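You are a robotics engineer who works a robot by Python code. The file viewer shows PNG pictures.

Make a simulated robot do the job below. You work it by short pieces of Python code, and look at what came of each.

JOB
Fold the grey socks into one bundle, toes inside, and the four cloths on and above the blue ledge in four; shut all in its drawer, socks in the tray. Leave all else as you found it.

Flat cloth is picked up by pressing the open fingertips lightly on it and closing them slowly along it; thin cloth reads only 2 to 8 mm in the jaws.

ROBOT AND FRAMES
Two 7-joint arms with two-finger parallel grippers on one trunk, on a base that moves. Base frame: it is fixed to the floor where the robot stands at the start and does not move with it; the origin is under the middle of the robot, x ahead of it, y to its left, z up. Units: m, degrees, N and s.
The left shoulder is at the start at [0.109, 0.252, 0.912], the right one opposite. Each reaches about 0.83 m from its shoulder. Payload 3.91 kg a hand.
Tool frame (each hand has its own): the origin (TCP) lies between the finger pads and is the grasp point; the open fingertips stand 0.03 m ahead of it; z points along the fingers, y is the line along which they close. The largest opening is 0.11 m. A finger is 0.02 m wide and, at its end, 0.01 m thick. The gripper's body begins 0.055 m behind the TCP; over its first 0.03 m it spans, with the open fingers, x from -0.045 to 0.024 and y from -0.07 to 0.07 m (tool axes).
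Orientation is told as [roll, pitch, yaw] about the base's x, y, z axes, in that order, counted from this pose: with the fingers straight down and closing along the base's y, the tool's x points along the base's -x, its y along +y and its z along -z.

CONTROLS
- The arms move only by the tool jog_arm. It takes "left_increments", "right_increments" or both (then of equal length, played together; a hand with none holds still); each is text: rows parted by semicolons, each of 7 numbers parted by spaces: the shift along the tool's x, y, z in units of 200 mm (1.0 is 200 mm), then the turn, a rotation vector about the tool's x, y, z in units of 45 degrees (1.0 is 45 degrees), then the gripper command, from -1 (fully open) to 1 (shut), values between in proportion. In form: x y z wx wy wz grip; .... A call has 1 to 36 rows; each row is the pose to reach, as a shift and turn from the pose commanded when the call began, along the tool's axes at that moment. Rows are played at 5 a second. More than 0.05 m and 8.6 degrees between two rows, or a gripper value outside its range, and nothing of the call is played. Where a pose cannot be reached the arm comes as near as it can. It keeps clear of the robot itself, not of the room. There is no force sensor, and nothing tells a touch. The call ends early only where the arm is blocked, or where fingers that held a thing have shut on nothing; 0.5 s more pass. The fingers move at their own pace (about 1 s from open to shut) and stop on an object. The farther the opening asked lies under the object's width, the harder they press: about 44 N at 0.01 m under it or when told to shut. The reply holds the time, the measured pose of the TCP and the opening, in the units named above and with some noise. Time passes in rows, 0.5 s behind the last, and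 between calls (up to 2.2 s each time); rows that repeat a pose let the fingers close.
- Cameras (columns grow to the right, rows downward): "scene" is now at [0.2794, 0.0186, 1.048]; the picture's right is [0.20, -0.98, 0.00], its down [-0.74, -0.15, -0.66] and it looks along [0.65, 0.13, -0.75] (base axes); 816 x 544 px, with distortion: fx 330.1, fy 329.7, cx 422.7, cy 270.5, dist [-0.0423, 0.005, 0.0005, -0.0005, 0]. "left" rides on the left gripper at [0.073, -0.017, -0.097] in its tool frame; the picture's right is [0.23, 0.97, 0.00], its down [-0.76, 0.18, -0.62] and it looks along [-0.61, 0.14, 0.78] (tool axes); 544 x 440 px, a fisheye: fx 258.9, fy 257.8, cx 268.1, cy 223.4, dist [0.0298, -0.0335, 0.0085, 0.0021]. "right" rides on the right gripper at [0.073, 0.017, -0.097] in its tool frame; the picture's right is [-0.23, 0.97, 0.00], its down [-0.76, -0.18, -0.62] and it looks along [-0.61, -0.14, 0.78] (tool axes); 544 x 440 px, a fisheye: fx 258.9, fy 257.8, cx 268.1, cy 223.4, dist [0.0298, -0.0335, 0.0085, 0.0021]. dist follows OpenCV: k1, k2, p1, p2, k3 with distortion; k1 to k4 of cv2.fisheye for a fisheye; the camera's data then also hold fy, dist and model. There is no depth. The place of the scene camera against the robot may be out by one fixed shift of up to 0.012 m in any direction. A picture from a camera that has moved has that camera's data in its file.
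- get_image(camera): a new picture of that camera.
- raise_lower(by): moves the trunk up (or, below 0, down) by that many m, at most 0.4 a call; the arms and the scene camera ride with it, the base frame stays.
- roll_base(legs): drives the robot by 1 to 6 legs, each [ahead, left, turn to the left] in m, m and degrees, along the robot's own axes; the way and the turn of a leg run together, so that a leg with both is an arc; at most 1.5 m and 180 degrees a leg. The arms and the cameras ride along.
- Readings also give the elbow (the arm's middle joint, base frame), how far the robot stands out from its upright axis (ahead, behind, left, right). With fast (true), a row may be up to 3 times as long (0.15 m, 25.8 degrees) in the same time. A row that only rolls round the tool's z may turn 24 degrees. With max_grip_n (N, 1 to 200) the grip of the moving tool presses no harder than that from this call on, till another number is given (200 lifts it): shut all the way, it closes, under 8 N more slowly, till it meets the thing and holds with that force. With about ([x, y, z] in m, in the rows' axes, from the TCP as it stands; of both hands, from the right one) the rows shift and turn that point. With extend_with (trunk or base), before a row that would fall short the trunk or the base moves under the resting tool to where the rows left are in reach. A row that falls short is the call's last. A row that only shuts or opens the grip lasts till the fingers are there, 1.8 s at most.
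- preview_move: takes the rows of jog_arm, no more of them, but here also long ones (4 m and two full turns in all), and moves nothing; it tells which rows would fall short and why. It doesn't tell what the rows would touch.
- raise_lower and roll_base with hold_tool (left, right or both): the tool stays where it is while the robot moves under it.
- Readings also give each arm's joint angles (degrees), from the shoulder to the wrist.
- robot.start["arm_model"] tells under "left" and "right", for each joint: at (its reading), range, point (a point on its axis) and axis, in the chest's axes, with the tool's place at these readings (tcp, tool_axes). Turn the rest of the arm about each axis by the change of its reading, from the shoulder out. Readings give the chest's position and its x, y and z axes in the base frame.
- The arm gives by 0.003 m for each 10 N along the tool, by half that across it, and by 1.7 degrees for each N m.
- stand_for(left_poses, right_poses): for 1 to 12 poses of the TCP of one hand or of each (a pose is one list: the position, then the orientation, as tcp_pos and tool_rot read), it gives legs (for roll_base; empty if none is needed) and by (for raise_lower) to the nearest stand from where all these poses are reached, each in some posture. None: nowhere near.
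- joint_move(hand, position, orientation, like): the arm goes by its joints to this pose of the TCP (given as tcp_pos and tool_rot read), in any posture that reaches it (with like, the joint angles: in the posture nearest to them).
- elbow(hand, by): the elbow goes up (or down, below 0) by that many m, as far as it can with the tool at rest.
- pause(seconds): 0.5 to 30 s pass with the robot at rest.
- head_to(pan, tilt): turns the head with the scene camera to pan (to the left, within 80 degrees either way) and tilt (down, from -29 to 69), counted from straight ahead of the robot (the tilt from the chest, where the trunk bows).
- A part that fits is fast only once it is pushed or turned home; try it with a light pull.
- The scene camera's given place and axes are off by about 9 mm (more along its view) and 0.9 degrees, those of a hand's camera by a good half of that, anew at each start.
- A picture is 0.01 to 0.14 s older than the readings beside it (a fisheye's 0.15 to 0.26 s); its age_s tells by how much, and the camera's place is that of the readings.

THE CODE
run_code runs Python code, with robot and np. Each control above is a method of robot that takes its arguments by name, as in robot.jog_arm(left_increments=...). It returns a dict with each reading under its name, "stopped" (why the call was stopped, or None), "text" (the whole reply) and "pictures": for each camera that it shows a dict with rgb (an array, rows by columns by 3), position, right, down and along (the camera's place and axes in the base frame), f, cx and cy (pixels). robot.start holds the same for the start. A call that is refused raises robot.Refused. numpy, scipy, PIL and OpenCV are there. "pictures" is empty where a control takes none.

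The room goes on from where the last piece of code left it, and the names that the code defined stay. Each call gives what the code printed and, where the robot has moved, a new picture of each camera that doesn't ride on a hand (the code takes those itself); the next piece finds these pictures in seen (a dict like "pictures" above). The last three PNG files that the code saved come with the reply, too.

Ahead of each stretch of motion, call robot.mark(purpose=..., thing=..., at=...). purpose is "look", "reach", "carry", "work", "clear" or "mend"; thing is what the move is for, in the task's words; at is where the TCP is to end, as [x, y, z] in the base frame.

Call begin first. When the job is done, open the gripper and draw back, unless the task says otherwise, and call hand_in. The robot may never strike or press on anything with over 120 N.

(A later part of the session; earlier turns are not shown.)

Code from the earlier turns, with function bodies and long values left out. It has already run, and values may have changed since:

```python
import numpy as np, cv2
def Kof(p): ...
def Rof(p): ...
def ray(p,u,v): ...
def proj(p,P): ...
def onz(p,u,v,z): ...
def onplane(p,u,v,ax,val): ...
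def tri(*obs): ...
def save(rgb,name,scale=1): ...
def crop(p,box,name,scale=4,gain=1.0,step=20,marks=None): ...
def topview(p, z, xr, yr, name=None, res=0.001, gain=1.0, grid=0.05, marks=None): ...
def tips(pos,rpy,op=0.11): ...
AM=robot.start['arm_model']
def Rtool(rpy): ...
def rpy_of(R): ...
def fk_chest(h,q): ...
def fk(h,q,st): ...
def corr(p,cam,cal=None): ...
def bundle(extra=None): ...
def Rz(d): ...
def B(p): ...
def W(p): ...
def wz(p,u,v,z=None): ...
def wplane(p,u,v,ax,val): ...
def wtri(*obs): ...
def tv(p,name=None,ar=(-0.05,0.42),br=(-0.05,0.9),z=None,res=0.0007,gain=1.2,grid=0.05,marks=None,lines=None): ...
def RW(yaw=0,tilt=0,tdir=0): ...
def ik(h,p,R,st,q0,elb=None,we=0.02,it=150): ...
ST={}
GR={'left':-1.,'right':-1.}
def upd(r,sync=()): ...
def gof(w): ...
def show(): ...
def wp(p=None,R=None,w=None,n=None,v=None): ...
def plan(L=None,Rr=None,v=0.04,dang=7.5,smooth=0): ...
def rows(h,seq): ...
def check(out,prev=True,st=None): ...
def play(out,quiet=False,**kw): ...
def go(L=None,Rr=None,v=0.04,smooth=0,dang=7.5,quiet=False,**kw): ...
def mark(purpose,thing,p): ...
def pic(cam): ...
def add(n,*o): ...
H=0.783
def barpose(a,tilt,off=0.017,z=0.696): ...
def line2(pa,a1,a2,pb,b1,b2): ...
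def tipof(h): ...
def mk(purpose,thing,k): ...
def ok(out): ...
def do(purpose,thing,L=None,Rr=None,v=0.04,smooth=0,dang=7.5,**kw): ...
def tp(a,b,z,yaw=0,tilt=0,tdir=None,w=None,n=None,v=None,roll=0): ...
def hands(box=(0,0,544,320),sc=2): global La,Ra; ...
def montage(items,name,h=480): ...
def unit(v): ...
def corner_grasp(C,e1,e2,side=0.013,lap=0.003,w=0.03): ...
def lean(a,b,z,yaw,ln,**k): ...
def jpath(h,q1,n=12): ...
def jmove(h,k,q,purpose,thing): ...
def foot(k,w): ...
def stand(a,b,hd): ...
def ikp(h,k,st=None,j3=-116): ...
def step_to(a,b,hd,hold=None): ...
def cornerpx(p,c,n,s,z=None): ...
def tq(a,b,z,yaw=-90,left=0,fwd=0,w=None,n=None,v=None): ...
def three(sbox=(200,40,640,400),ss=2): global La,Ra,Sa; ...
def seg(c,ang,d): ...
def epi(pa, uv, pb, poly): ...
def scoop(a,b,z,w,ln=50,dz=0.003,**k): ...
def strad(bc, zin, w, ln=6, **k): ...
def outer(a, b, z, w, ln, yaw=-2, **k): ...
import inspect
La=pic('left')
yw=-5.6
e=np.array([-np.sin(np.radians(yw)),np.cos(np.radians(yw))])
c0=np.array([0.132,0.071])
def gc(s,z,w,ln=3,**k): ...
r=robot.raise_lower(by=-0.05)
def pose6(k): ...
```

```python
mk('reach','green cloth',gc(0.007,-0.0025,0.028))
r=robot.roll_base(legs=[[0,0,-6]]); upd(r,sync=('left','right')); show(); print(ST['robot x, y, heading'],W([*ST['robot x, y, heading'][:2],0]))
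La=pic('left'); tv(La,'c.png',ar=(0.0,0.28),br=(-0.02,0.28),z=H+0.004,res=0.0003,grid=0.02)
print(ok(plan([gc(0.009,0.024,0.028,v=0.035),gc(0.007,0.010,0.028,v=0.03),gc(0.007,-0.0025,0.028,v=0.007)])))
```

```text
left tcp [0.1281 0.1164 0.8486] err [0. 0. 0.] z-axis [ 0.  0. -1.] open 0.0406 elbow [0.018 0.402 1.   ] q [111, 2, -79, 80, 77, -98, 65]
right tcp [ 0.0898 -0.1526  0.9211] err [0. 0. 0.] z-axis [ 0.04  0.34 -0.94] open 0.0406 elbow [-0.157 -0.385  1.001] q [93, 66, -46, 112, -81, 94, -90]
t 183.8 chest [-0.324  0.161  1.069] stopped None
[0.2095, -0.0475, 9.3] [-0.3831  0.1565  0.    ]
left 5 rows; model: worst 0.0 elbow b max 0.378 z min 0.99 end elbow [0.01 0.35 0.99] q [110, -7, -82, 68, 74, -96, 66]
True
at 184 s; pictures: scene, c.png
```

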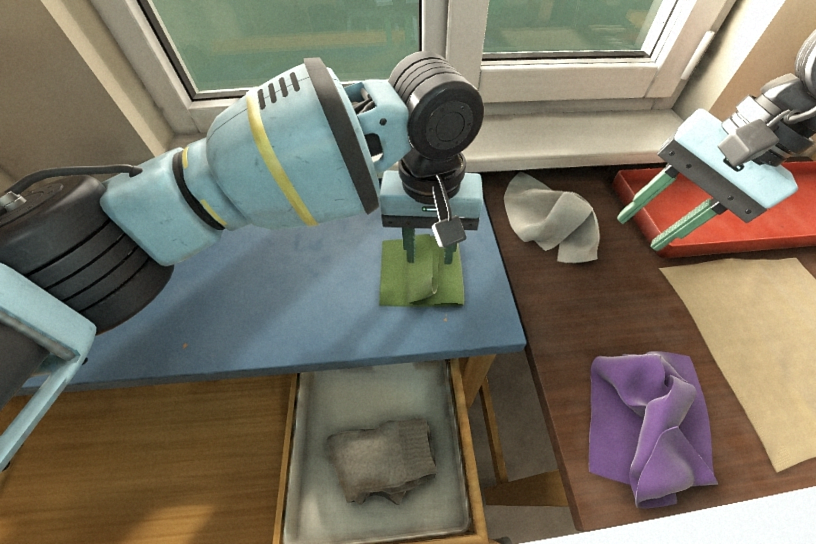

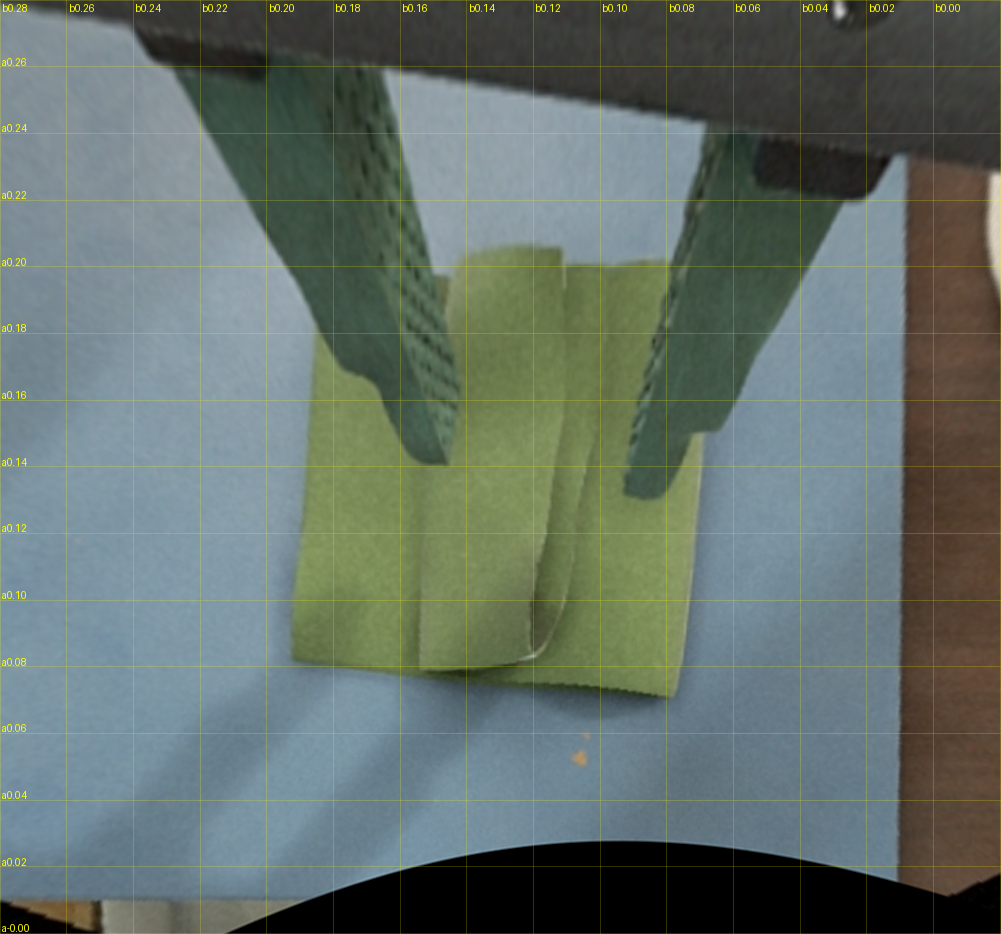

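```python
c0=np.array([0.135,0.071])
do('reach','green cloth',[gc(0.009,0.024,0.028,v=0.035),gc(0.007,0.010,0.028,v=0.03),gc(0.007,-0.0025,0.028,v=0.007)])
La=pic('left'); crop(La,(140,70,380,260),'a.png',4,1.2,step=20)
```

```text
left 5 rows; model: worst 0.0 elbow b max 0.377 z min 0.991 end elbow [0.01  0.349 0.991] q [110, -7, -82, 67, 74, -96, 66]
left tcp [0.1357 0.0759 0.8137] err [ 0.0002 -0.0005  0.0032] z-axis [ 0.    0.05 -1.  ] open 0.0277 elbow [0.01  0.348 0.99 ] q [110, -7, -81, 67, 73, -96, 65]
right tcp [ 0.0893 -0.1529  0.9214] err [-0.0005 -0.0003  0.0003] z-axis [ 0.04  0.34 -0.94] open 0.0406 elbow [-0.157 -0.385  1.001] q [93, 66, -46, 112, -81, 94, -90]
t 184.9 chest [-0.325  0.161  1.069] stopped None
tips {'left': array([0.1358, 0.0773, 0.0007])}
at 185 s; pictures: scene, a.png
```

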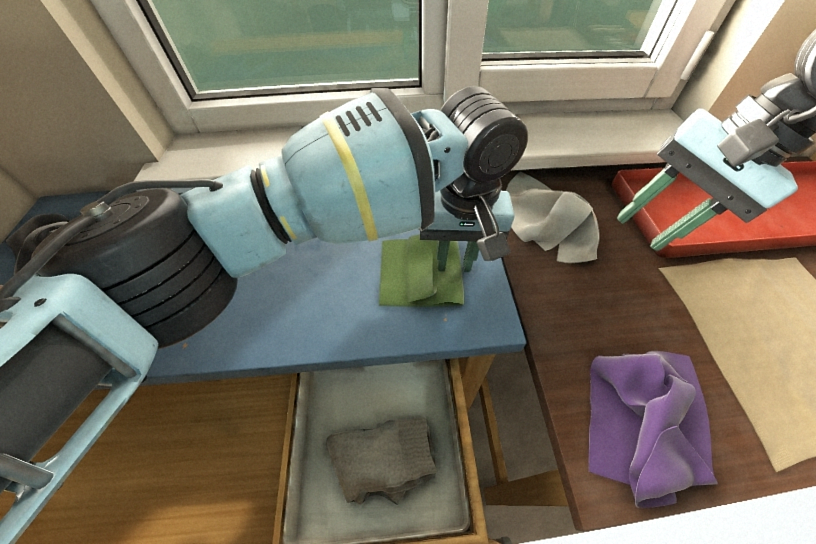

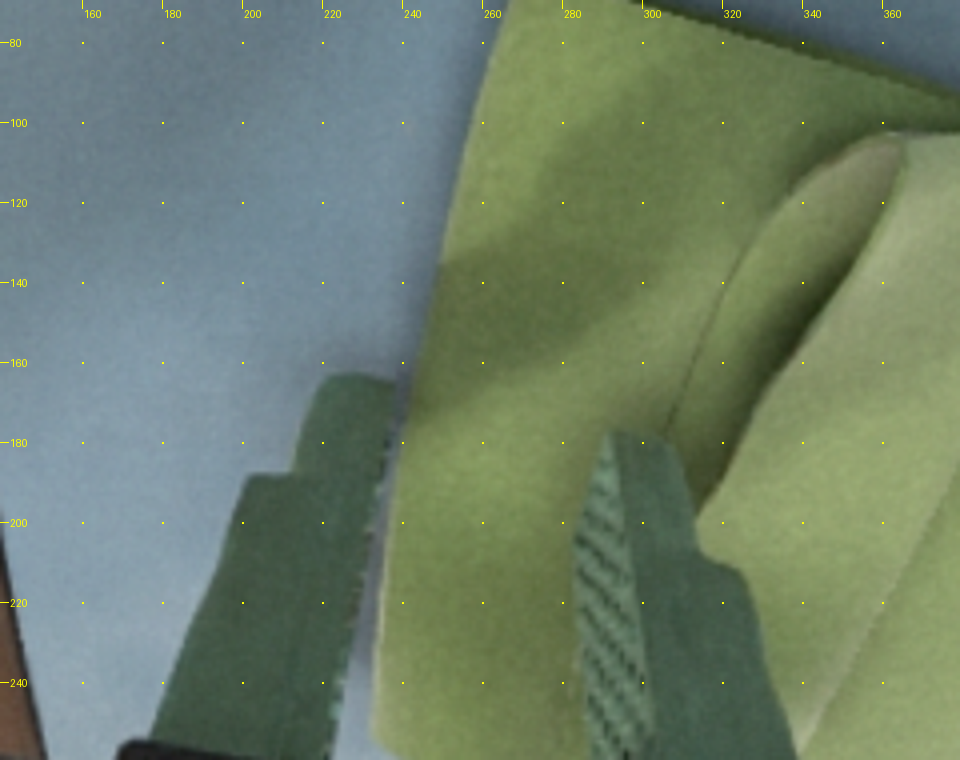

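```python
do('reach','green cloth',[gc(0.0105,-0.002,0.021,n=1),gc(0.014,-0.002,0.014,n=1),gc(0.0195,-0.0015,0.0,n=1)])
La=pic('left'); crop(La,(140,70,380,260),'a.png',4,1.2,step=20)
```

```text
left 3 rows; model: worst 0.0 elbow b max 0.361 z min 0.988 end elbow [0.011 0.361 0.988] q [109, -5, -82, 69, 73, -97, 66]
left tcp [0.1364 0.0874 0.8149] err [-0.0004 -0.0014  0.0034] z-axis [ 0.    0.05 -1.  ] open 0.0 elbow [0.012 0.36  0.988] q [110, -5, -81, 69, 73, -97, 66]
right tcp [ 0.0894 -0.1528  0.9211] err [-0.0004 -0.0002  0.    ] z-axis [ 0.04  0.34 -0.94] open 0.0406 elbow [-0.157 -0.386  1.001] q [93, 66, -46, 112, -81, 94, -90]
t 185.9 chest [-0.325  0.161  1.069] stopped None
tips {'left': array([0.1365, 0.0889, 0.0019])}
at 186 s; pictures: scene, a.png
```

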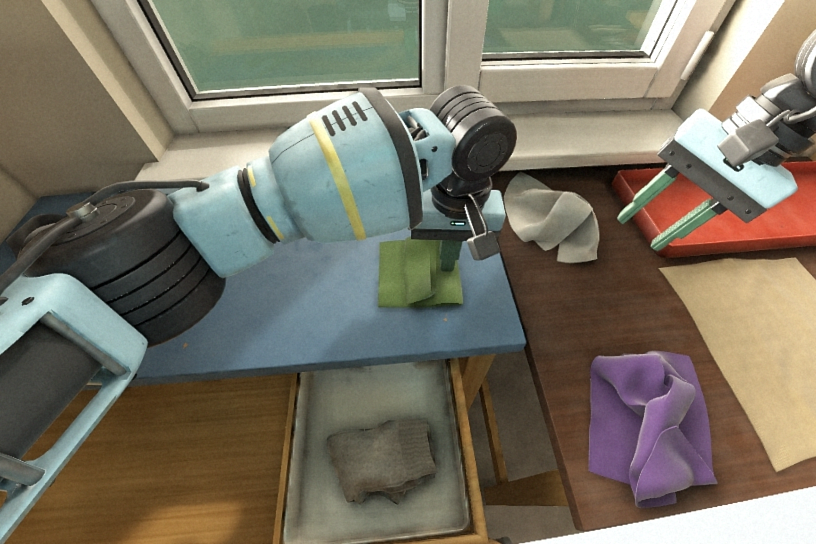

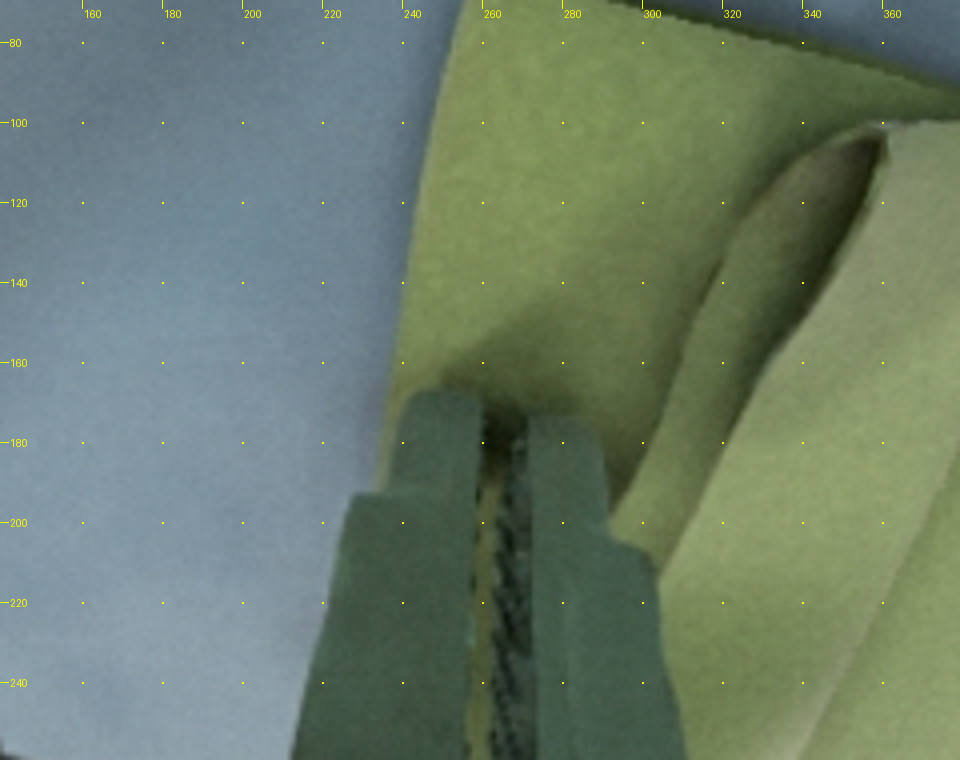

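```python
def pv(h,ks):
    out={h:[(k['p'],k['R'],GR[h]) for k in ks]}
    t=robot.preview_move(**{h+'_increments':rows(h,out[h])})['text']; return t[:260]
for b_ in (0.22,0.30,0.40,0.50):
    for ln in (20,30,40,50):
        k=tq(0.005,b_,0.002,-90,0,ln)
        print(b_,ln,ikp('left',k,j3=-100),pv('left',[tq(0.02,b_,0.0,-90,0,0),k])[:150])
La=pic('left'); crop(La,(100,40,440,300),'a.png',3,1.2,step=20); tv(La,'c.png',ar=(0.0,0.22),br=(0.0,0.24),z=H+0.004,res=0.0003,grid=0.02)
```

```text
0.22 20 ([120, 22, -101, 132, 61, -90, 21], np.float64(0.0), array([0.006, 0.516, 1.037])) every row is in reach
0.22 30 ([116, 20, -103, 136, 48, -98, 26], np.float64(0.0), array([0.007, 0.505, 1.015])) every row is in reach
0.22 40 ([111, 18, -106, 139, 34, -107, 28], np.float64(0.0), array([0.005, 0.493, 0.985])) every row is in reach
0.22 50 ([111, 14, -114, 140, 22, -113, 33], np.float64(0.002), array([0.008, 0.471, 0.98 ])) every row is in reach
0.3 20 ([118, 39, -101, 140, 57, -88, 13], np.float64(0.0), array([-0.039,  0.605,  1.03 ])) every row is in reach
0.3 30 ([112, 39, -101, 142, 42, -96, 17], np.float64(0.02), array([-0.041,  0.601,  1.003])) left hand would fall short: row 2 (row 2: joint 4 at its end (1 is at the shoulder); short by 0.003 m and 2.0 degrees; the last pose is in reach with 
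0.3 40 ([105, 38, -102, 142, 25, -104, 17], np.float64(0.039), array([-0.049,  0.598,  0.966])) left hand would fall short: row 2 (row 2: joint 4 at its end (1 is at the shoulder); short by 0.01 m and 11.0 degrees; the last pose is in reach with 
0.3 50 ([96, 37, -104, 142, 5, -110, 13], np.float64(0.044), array([-0.064,  0.595,  0.925])) left hand would fall short: row 2 (row 2: joint 4 at its end (1 is at the shoulder); short by 0.016 m and 21.0 degrees; the last pose is in reach with
0.4 20 ([116, 63, -100, 142, 56, -81, -5], np.float64(0.02), array([-0.139,  0.698,  1.034])) every row is in reach
0.4 30 ([110, 65, -100, 142, 39, -83, 0], np.float64(0.059), array([-0.155,  0.706,  1.018])) left hand would fall short: row 2 (row 2: joint 4 at its end (1 is at the shoulder); short by 0.011 m and 10.0 degrees; the last pose is in reach with
0.4 40 ([101, 68, -100, 142, 19, -86, 2], np.float64(0.089), array([-0.174,  0.712,  0.998])) left hand would fall short: row 2 (row 2: joint 4 at its end (1 is at the shoulder); short by 0.017 m and 21.0 degrees; the last pose is in reach with
0.4 50 ([91, 69, -100, 142, -1, -87, 3], np.float64(0.1), array([-0.192,  0.714,  0.975])) left hand would fall short: row 2 (row 2: joint 4 at its end (1 is at the shoulder); short by 0.023 m and 31.0 degrees; the last pose is in reach with
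0.5 20 ([117, 84, -100, 142, 59, -71, -27], np.float64(0.002), array([-0.254,  0.742,  1.047])) every row is in reach
0.5 30 ([111, 89, -100, 142, 43, -65, -21], np.float64(0.04), array([-0.282,  0.746,  1.046])) left hand would fall short: row 2 (row 2: joint 4 at its end (1 is at the shoulder); short by 0.007 m and 6.0 degrees; the last pose is in reach with 
0.5 40 ([102, 93, -100, 142, 23, -60, -13], np.float64(0.072), array([-0.305,  0.747,  1.048])) left hand would fall short: row 2 (row 2: joint 4 at its end (1 is at the shoulder); short by 0.014 m and 15.0 degrees; the last pose is in reach with
0.5 50 ([92, 94, -101, 142, -1, -58, -1], np.float64(0.083), array([-0.315,  0.747,  1.051])) left hand would fall short: row 2 (row 2: joint 4 at its end (1 is at the shoulder); short by 0.02 m and 25.0 degrees; the last pose is in reach with
at 186 s; pictures: scene, a.png, c.png
```

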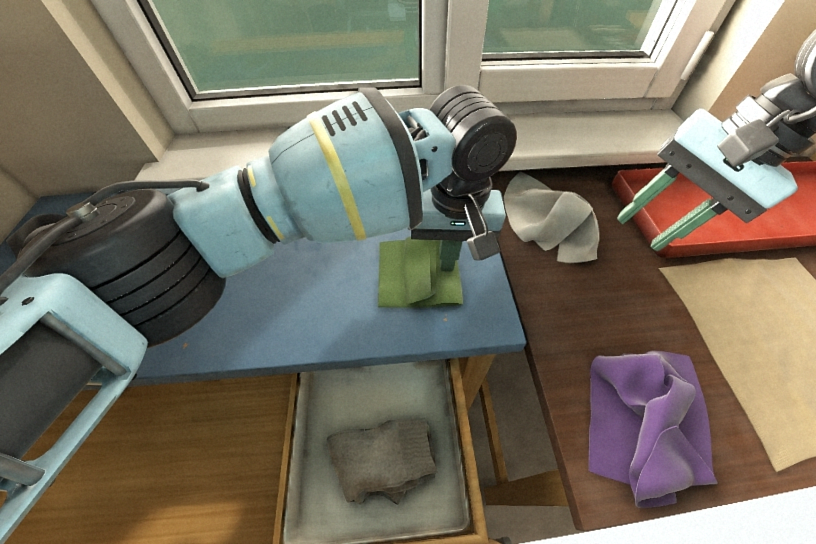

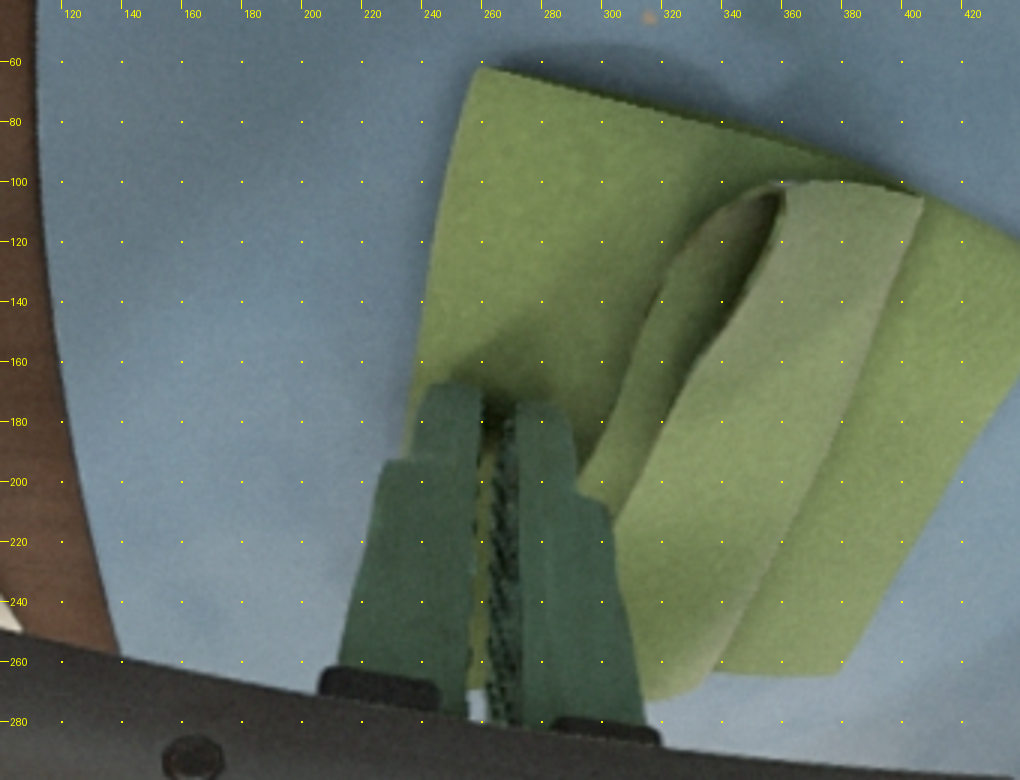

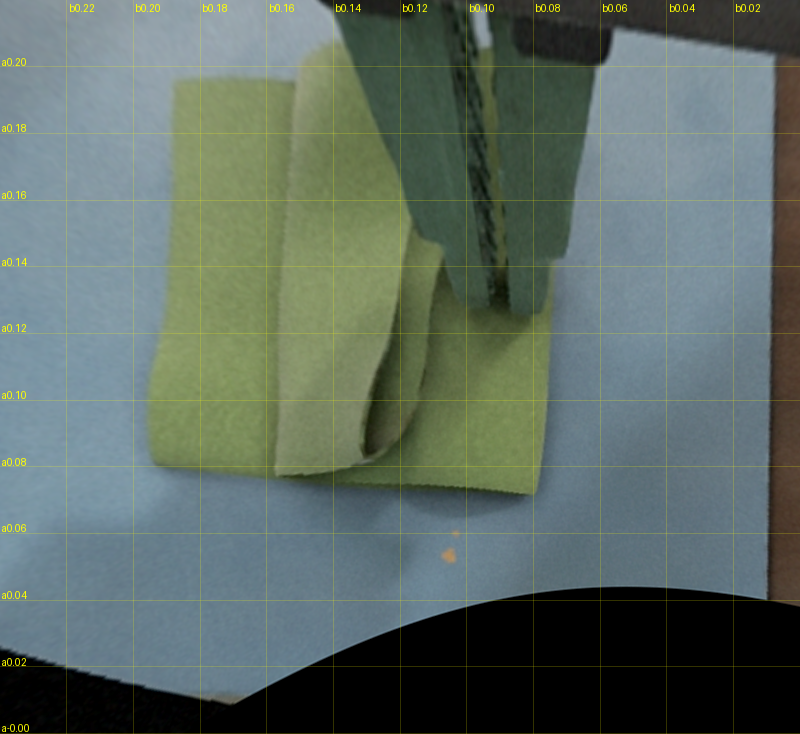

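```python
def gd(a,b,z,yw,ln=3,**k): return tp(a,b,z,yw,ln,yw+90,**k)
do('carry','green cloth',[gd(0.095,0.135,-0.0012,-45),gd(0.045,0.17,-0.0012,-80),gd(0.011,0.18,-0.0012,-90.5,v=0.015)],smooth=1)
La=pic('left'); crop(La,(60,0,460,320),'a.png',3,1.2,step=20); tv(La,'c.png',ar=(-0.06,0.16),br=(0.06,0.32),z=H+0.002,res=0.0003,grid=0.02)
```

```text
left 14 rows; model: worst 0.0 elbow b max 0.488 z min 0.985 end elbow [0.007 0.488 0.989] q [110, 17, -88, 116, 76, -94, 6]
left tcp [0.0106 0.1792 0.8144] err [ 0.0012 -0.0008  0.0026] z-axis [ 0.06 -0.   -1.  ] open 0.0 elbow [0.007 0.488 0.99 ] q [110, 17, -88, 116, 76, -94, 6]
right tcp [ 0.0896 -0.1531  0.9209] err [-0.0002 -0.0006 -0.0002] z-axis [ 0.04  0.34 -0.94] open 0.0406 elbow [-0.157 -0.386  1.   ] q [93, 66, -46, 112, -81, 94, -90]
t 189.1 chest [-0.324  0.16   1.068] stopped None
tips {'left': array([0.0123, 0.1791, 0.0014])}
at 189 s; pictures: scene, a.png, c.png
```

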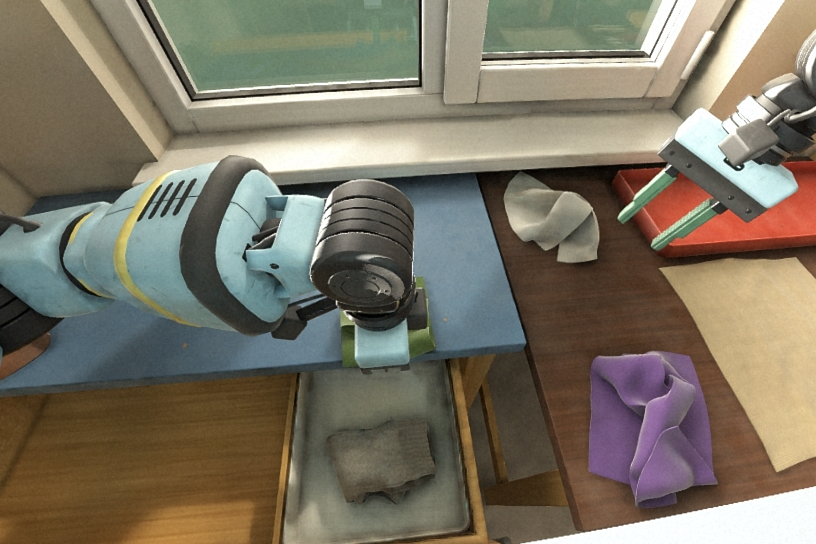

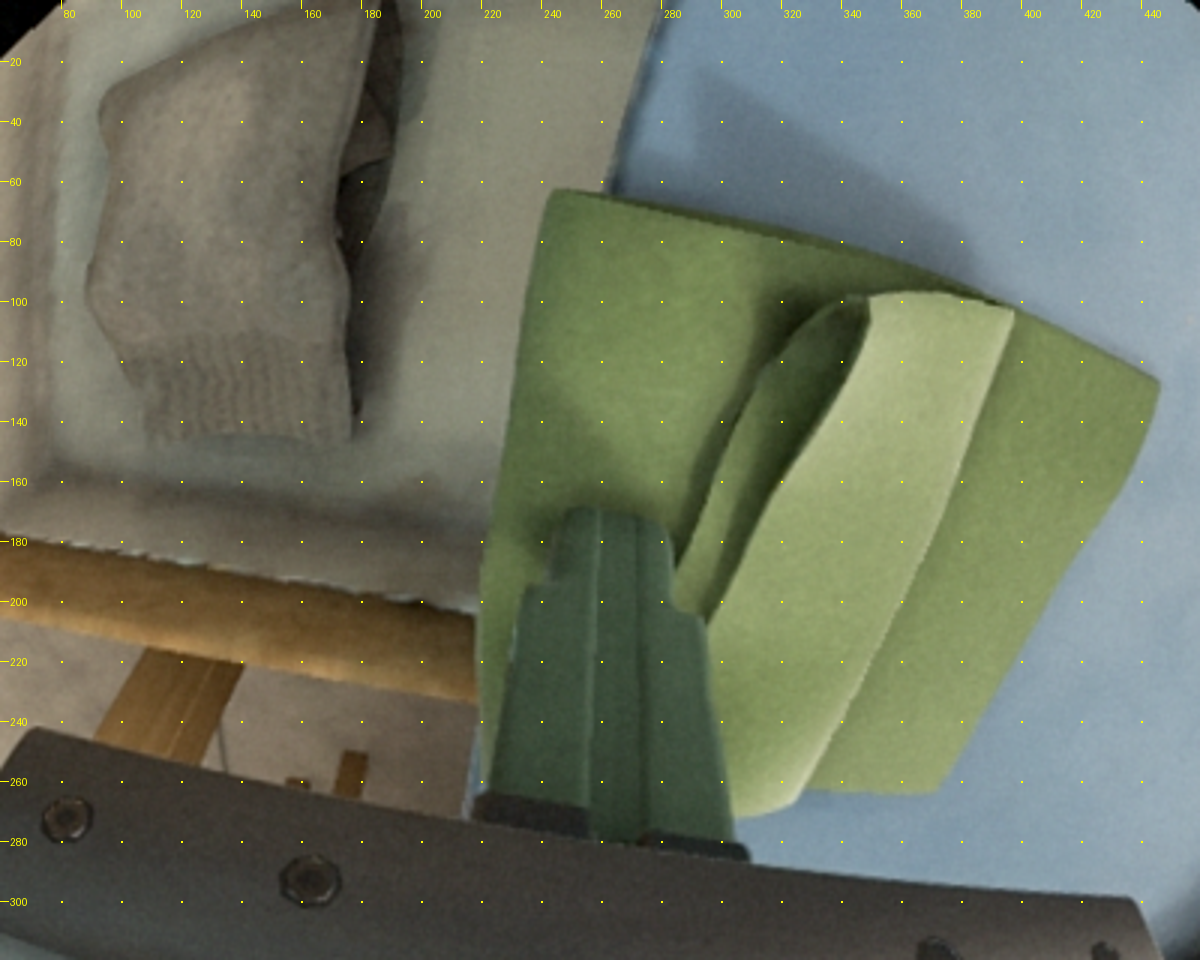

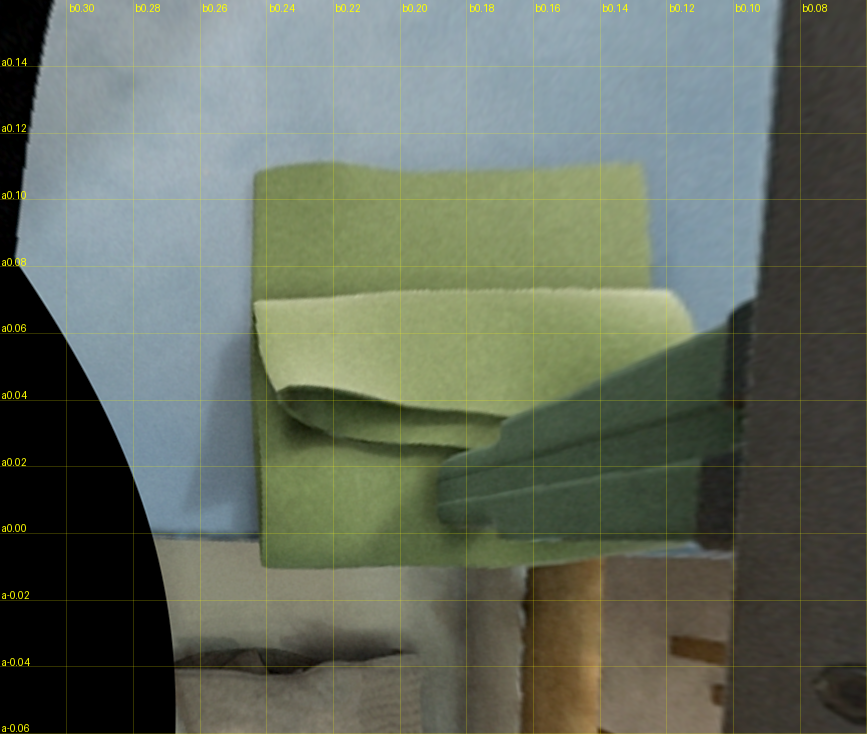

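```python
def inn(a,b,z,w,ln,**k):
    """front-edge scoop: the far (upper) finger's pad edge at (a,b,z)"""
    y=np.array([np.cos(np.radians(ln)),0,np.sin(np.radians(ln))]); c=np.array([a,b,z])-y*w/2
    return tq(*c,-90.5,0,ln,w=w,**k)
bg=0.183
do('reach','green cloth',[gd(-0.002,0.18,-0.0012,-90.5,n=1),gd(-0.004,0.18,0.009,-90.5,w=0.014,n=1),inn(-0.003,bg,0.012,0.040,18,n=2),inn(0.001,bg,0.0075,0.038,50)])
La=pic('left'); crop(La,(120,40,420,300),'a.png',4,1.2,step=20)
Ra=pic('right'); crop(Ra,(0,0,544,440),'b.png',2,1.2,step=40)
```

```text
left 10 rows; model: worst 0.0002 elbow b max 0.488 z min 0.987 end elbow [0.018 0.403 1.004] q [116, 2, -118, 135, 30, -113, 44]
left tcp [-0.0341  0.1828  0.7953] err [ 0.0001 -0.0002  0.0001] z-axis [ 0.77 -0.   -0.64] open 0.0403 elbow [0.021 0.376 1.05 ] q [124, -3, -122, 135, 37, -107, 53]
right tcp [ 0.0896 -0.1529  0.9211] err [-0.0002 -0.0004  0.    ] z-axis [ 0.04  0.34 -0.94] open 0.0406 elbow [-0.157 -0.385  1.001] q [93, 66, -46, 112, -81, 94, -90]
t 191.5 chest [-0.324  0.161  1.069] stopped None
tips {'left': array([-0.0112,  0.1828, -0.007 ])}
at 191 s; pictures: scene, a.png, b.png
```

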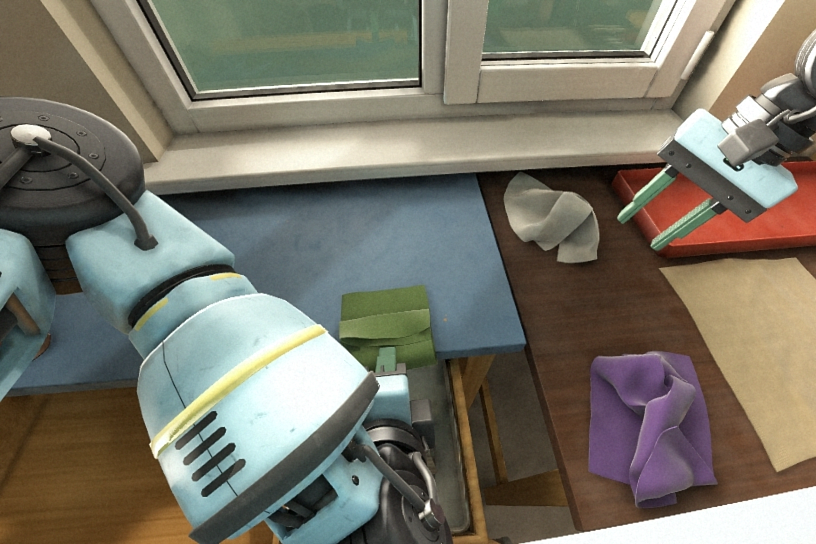

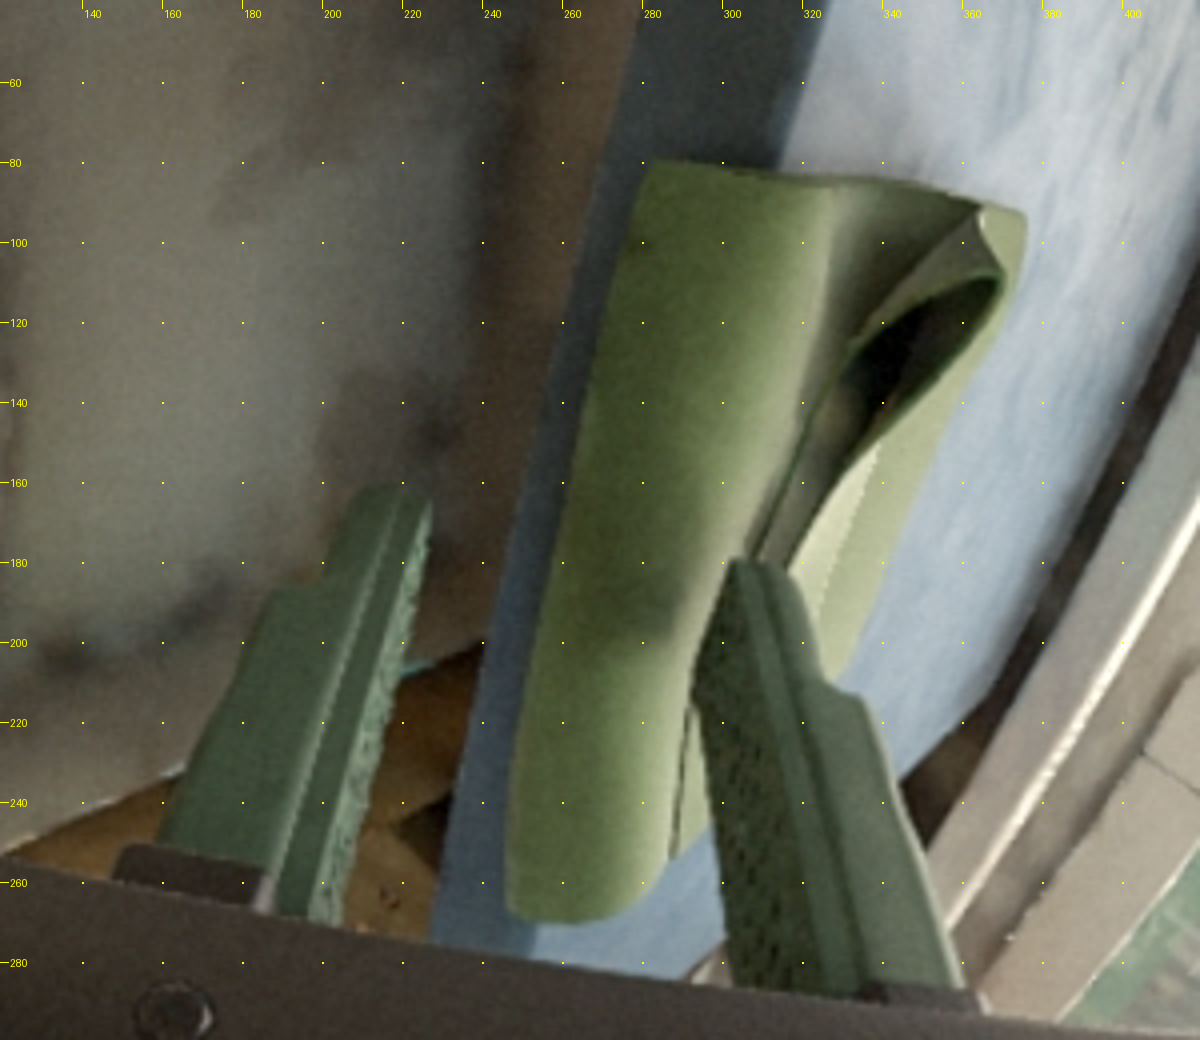

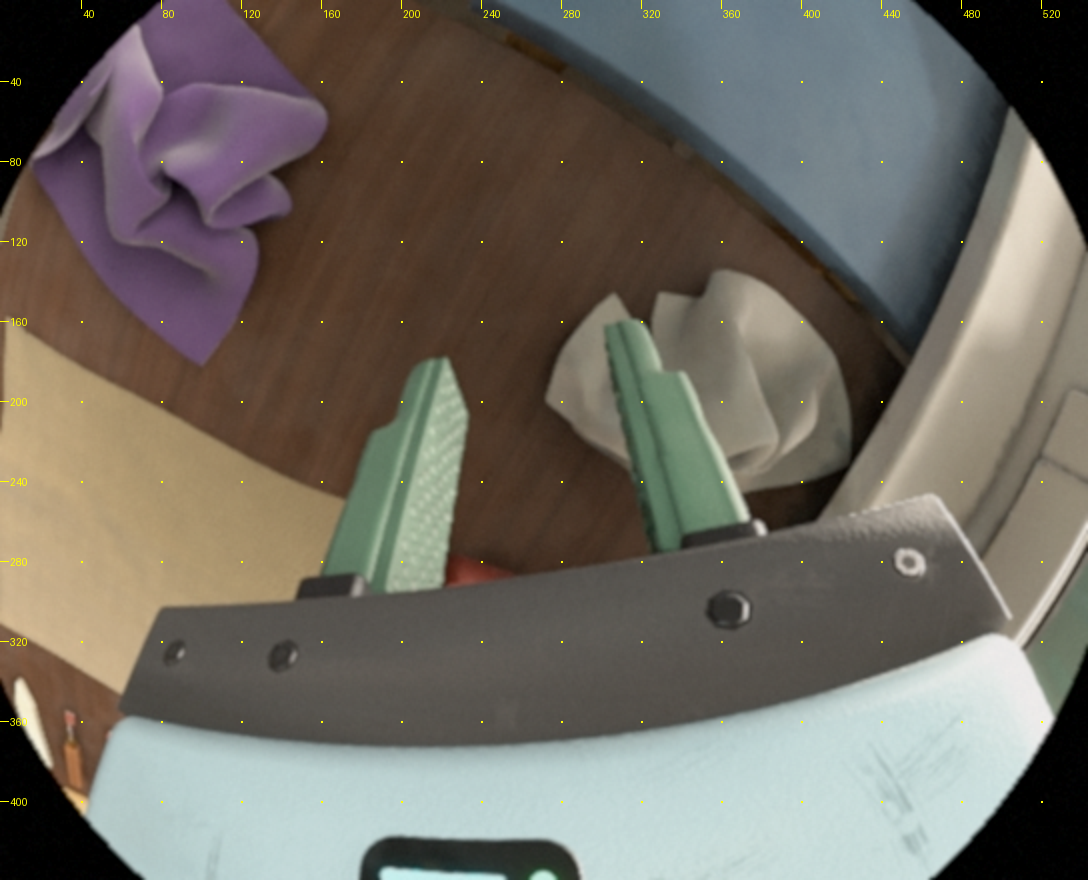

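```python
print('cam',W(La['position'])-[0,0,H])
for nm,uv in (('top edge',(322,50)),('top edge',(253,272)),('bottom edge',(275,50)),('bottom edge',(230,260)),('crease low',(254,200)),('crease low',(258,170)),('crease top',(293,195))):
    print(nm,[ (wplane(La,*uv,0,a_)-[0,0,H]).round(4).tolist() for a_ in (-0.022,-0.0025)])
Sa=pic('scene'); tv(Sa,'c.png',ar=(-0.06,0.16),br=(0.06,0.32),z=H+0.001,res=0.0003,grid=0.02)
```

```text
cam [-0.1147  0.2543  0.063 ]
top edge [[-0.022, 0.2591, 0.0112], [-0.0025, 0.2601, 0.0003]]
top edge [[-0.022, 0.1323, 0.0096], [-0.0025, 0.1066, -0.0016]]
bottom edge [[-0.022, 0.2542, -0.0105], [-0.0025, 0.2542, -0.026]]
bottom edge [[-0.022, 0.1261, -0.01], [-0.0025, 0.0992, -0.0254]]
crease low [[-0.022, 0.1801, -0.002], [-0.0025, 0.1645, -0.0157]]
crease low [[-0.022, 0.1971, -0.0039], [-0.0025, 0.1851, -0.018]]
crease top [[-0.022, 0.1954, 0.0184], [-0.0025, 0.183, 0.009]]
at 191 s; pictures: c.png
```

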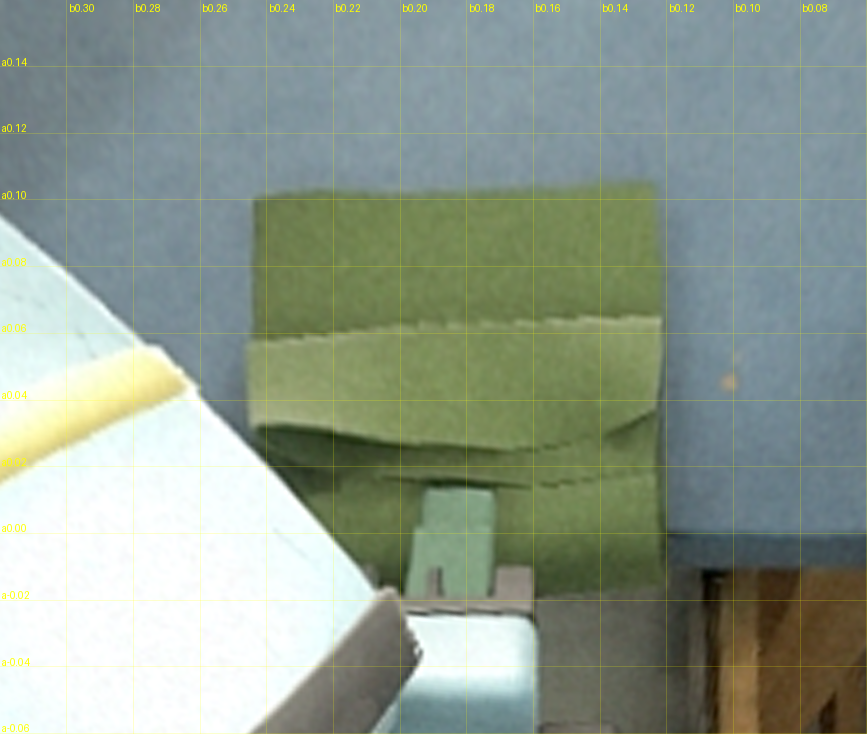

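```python
k=inn(0.002,bg,0.0065,0.004,50,n=1); k['w']=0.0
do('reach','green cloth',[inn(0.002,bg,0.007,0.022,50,n=1),k])
print(ST['left_opening'])
La=pic('left'); crop(La,(120,40,420,300),'a.png',4,1.2,step=20)
Lk=[tq(0.005,0.19,0.06,-80,0,35),tq(0.01,0.24,0.125,-50,5,12),tq(-0.03,0.40,0.125,-15,15,0),tq(-0.10,0.60,0.06,0,20,0),tq(-0.10,0.69,0.0,0,22,0)]
print(ok(plan(Lk,smooth=1)))
```

```text
left 2 rows; model: worst 0.0 elbow b max 0.386 z min 1.057 end elbow [0.022 0.386 1.063] q [126, -1, -121, 135, 38, -105, 51]
left tcp [-0.0219  0.1819  0.8093] err [ 0.0003 -0.0011  0.002 ] z-axis [ 0.77 -0.   -0.64] open 0.003 elbow [0.021 0.386 1.063] q [126, -1, -120, 135, 38, -106, 51]
right tcp [ 0.0894 -0.1532  0.9209] err [-0.0004 -0.0006 -0.0002] z-axis [ 0.04  0.34 -0.94] open 0.0406 elbow [-0.157 -0.386  1.001] q [93, 66, -46, 112, -81, 94, -90]
t 192.3 chest [-0.324  0.16   1.069] stopped None
tips {'left': array([0.0012, 0.1819, 0.0071])}
0.003
left 22 rows; model: worst 0.026 elbow b max 0.747 z min 1.053 end elbow [-0.37   0.741  1.054] q [120, 104, -103, 136, 60, -91, 34]
left hand would fall short: row 16, 17, 18, 19, 20, 21 (row 16: joint 4 at its end (1 is at the shoulder); short by 0.023 m and 2.0 degrees; another posture of the arm reaches the last pose; with extend_with the robot looks for a place from which the rows are in reach)
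False
at 192 s; pictures: scene, a.png
```

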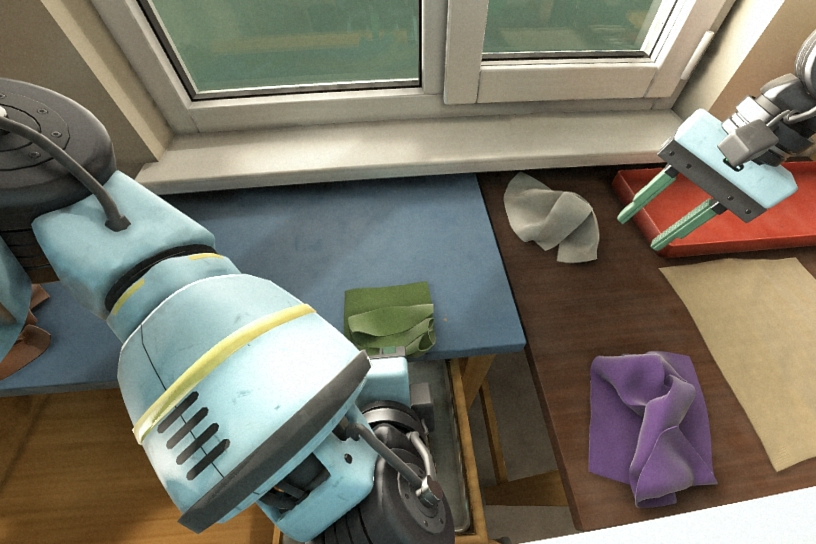

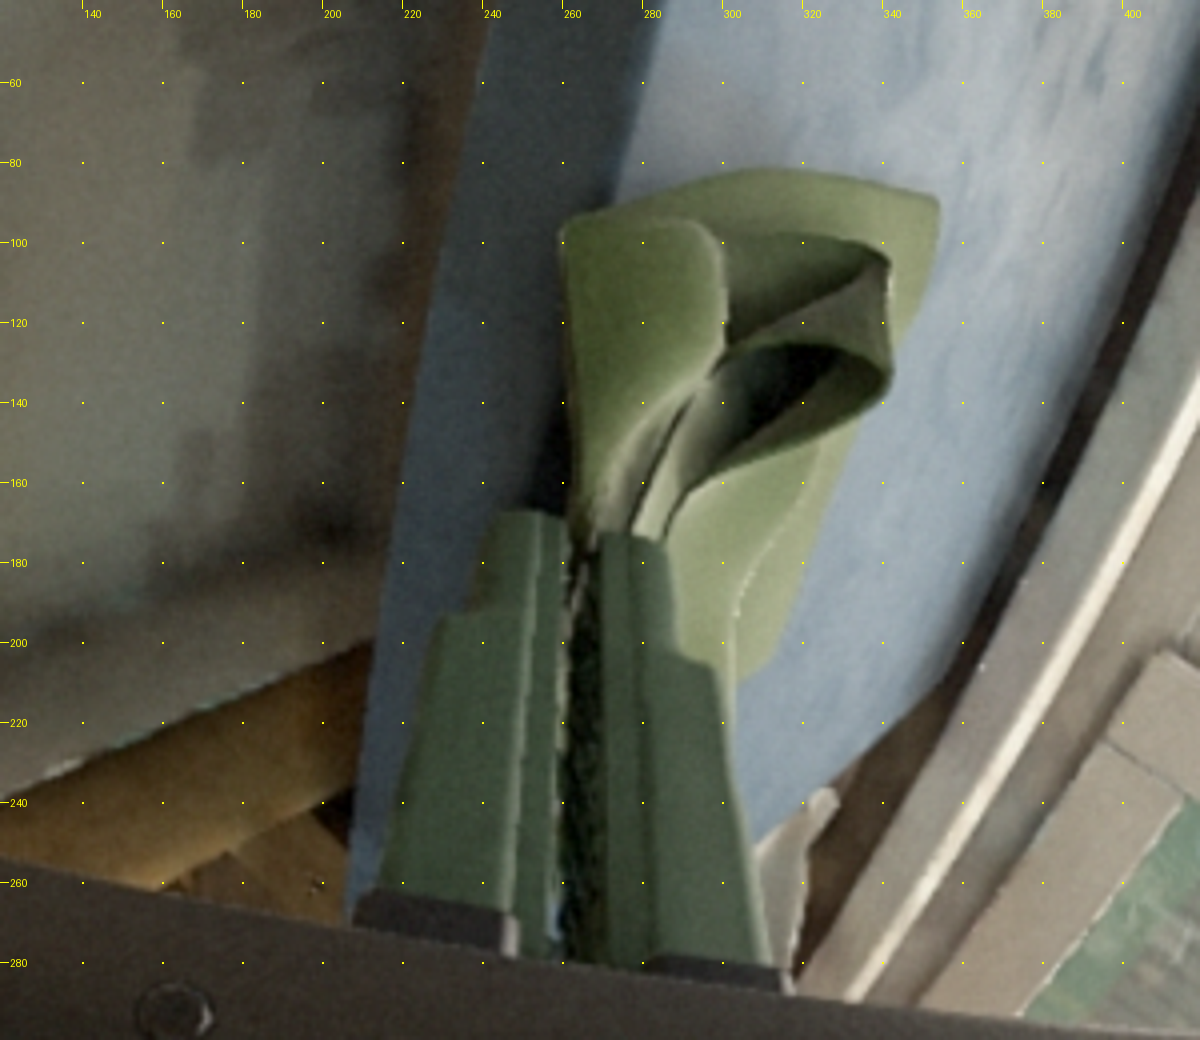

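```python
Lk=[tq(0.02,0.185,0.06,-88,0,32),tq(0.06,0.23,0.125,-60,0,10),tq(0.09,0.40,0.15,-15,0,0),tq(0.06,0.52,0.15,0,0,0)]
do('carry','green cloth',Lk,smooth=1)
La=pic('left'); Sa=pic('scene'); crop(La,(120,40,420,300),'a.png',4,1.2,step=20); crop(Sa,(60,160,360,400),'b.png',4,1.2,step=20)
```

```text
left 19 rows; model: worst 0.0 elbow b max 0.714 z min 1.081 end elbow [-0.173  0.714  1.096] q [137, 69, -91, 114, 100, -100, 45]
left tcp [0.0596 0.5203 0.9631] err [-0.0004  0.0003  0.0001] z-axis [ 0.  0. -1.] open 0.0026 elbow [-0.172  0.714  1.096] q [137, 69, -91, 114, 100, -100, 45]
right tcp [ 0.0896 -0.153   0.9208] err [-0.0002 -0.0005 -0.0003] z-axis [ 0.04  0.34 -0.94] open 0.0406 elbow [-0.157 -0.386  1.001] q [93, 66, -46, 112, -81, 94, -90]
t 196.7 chest [-0.324  0.161  1.069] stopped None
tips {'left': array([0.0596, 0.5204, 0.1501])}
at 197 s; pictures: scene, a.png, b.png
```

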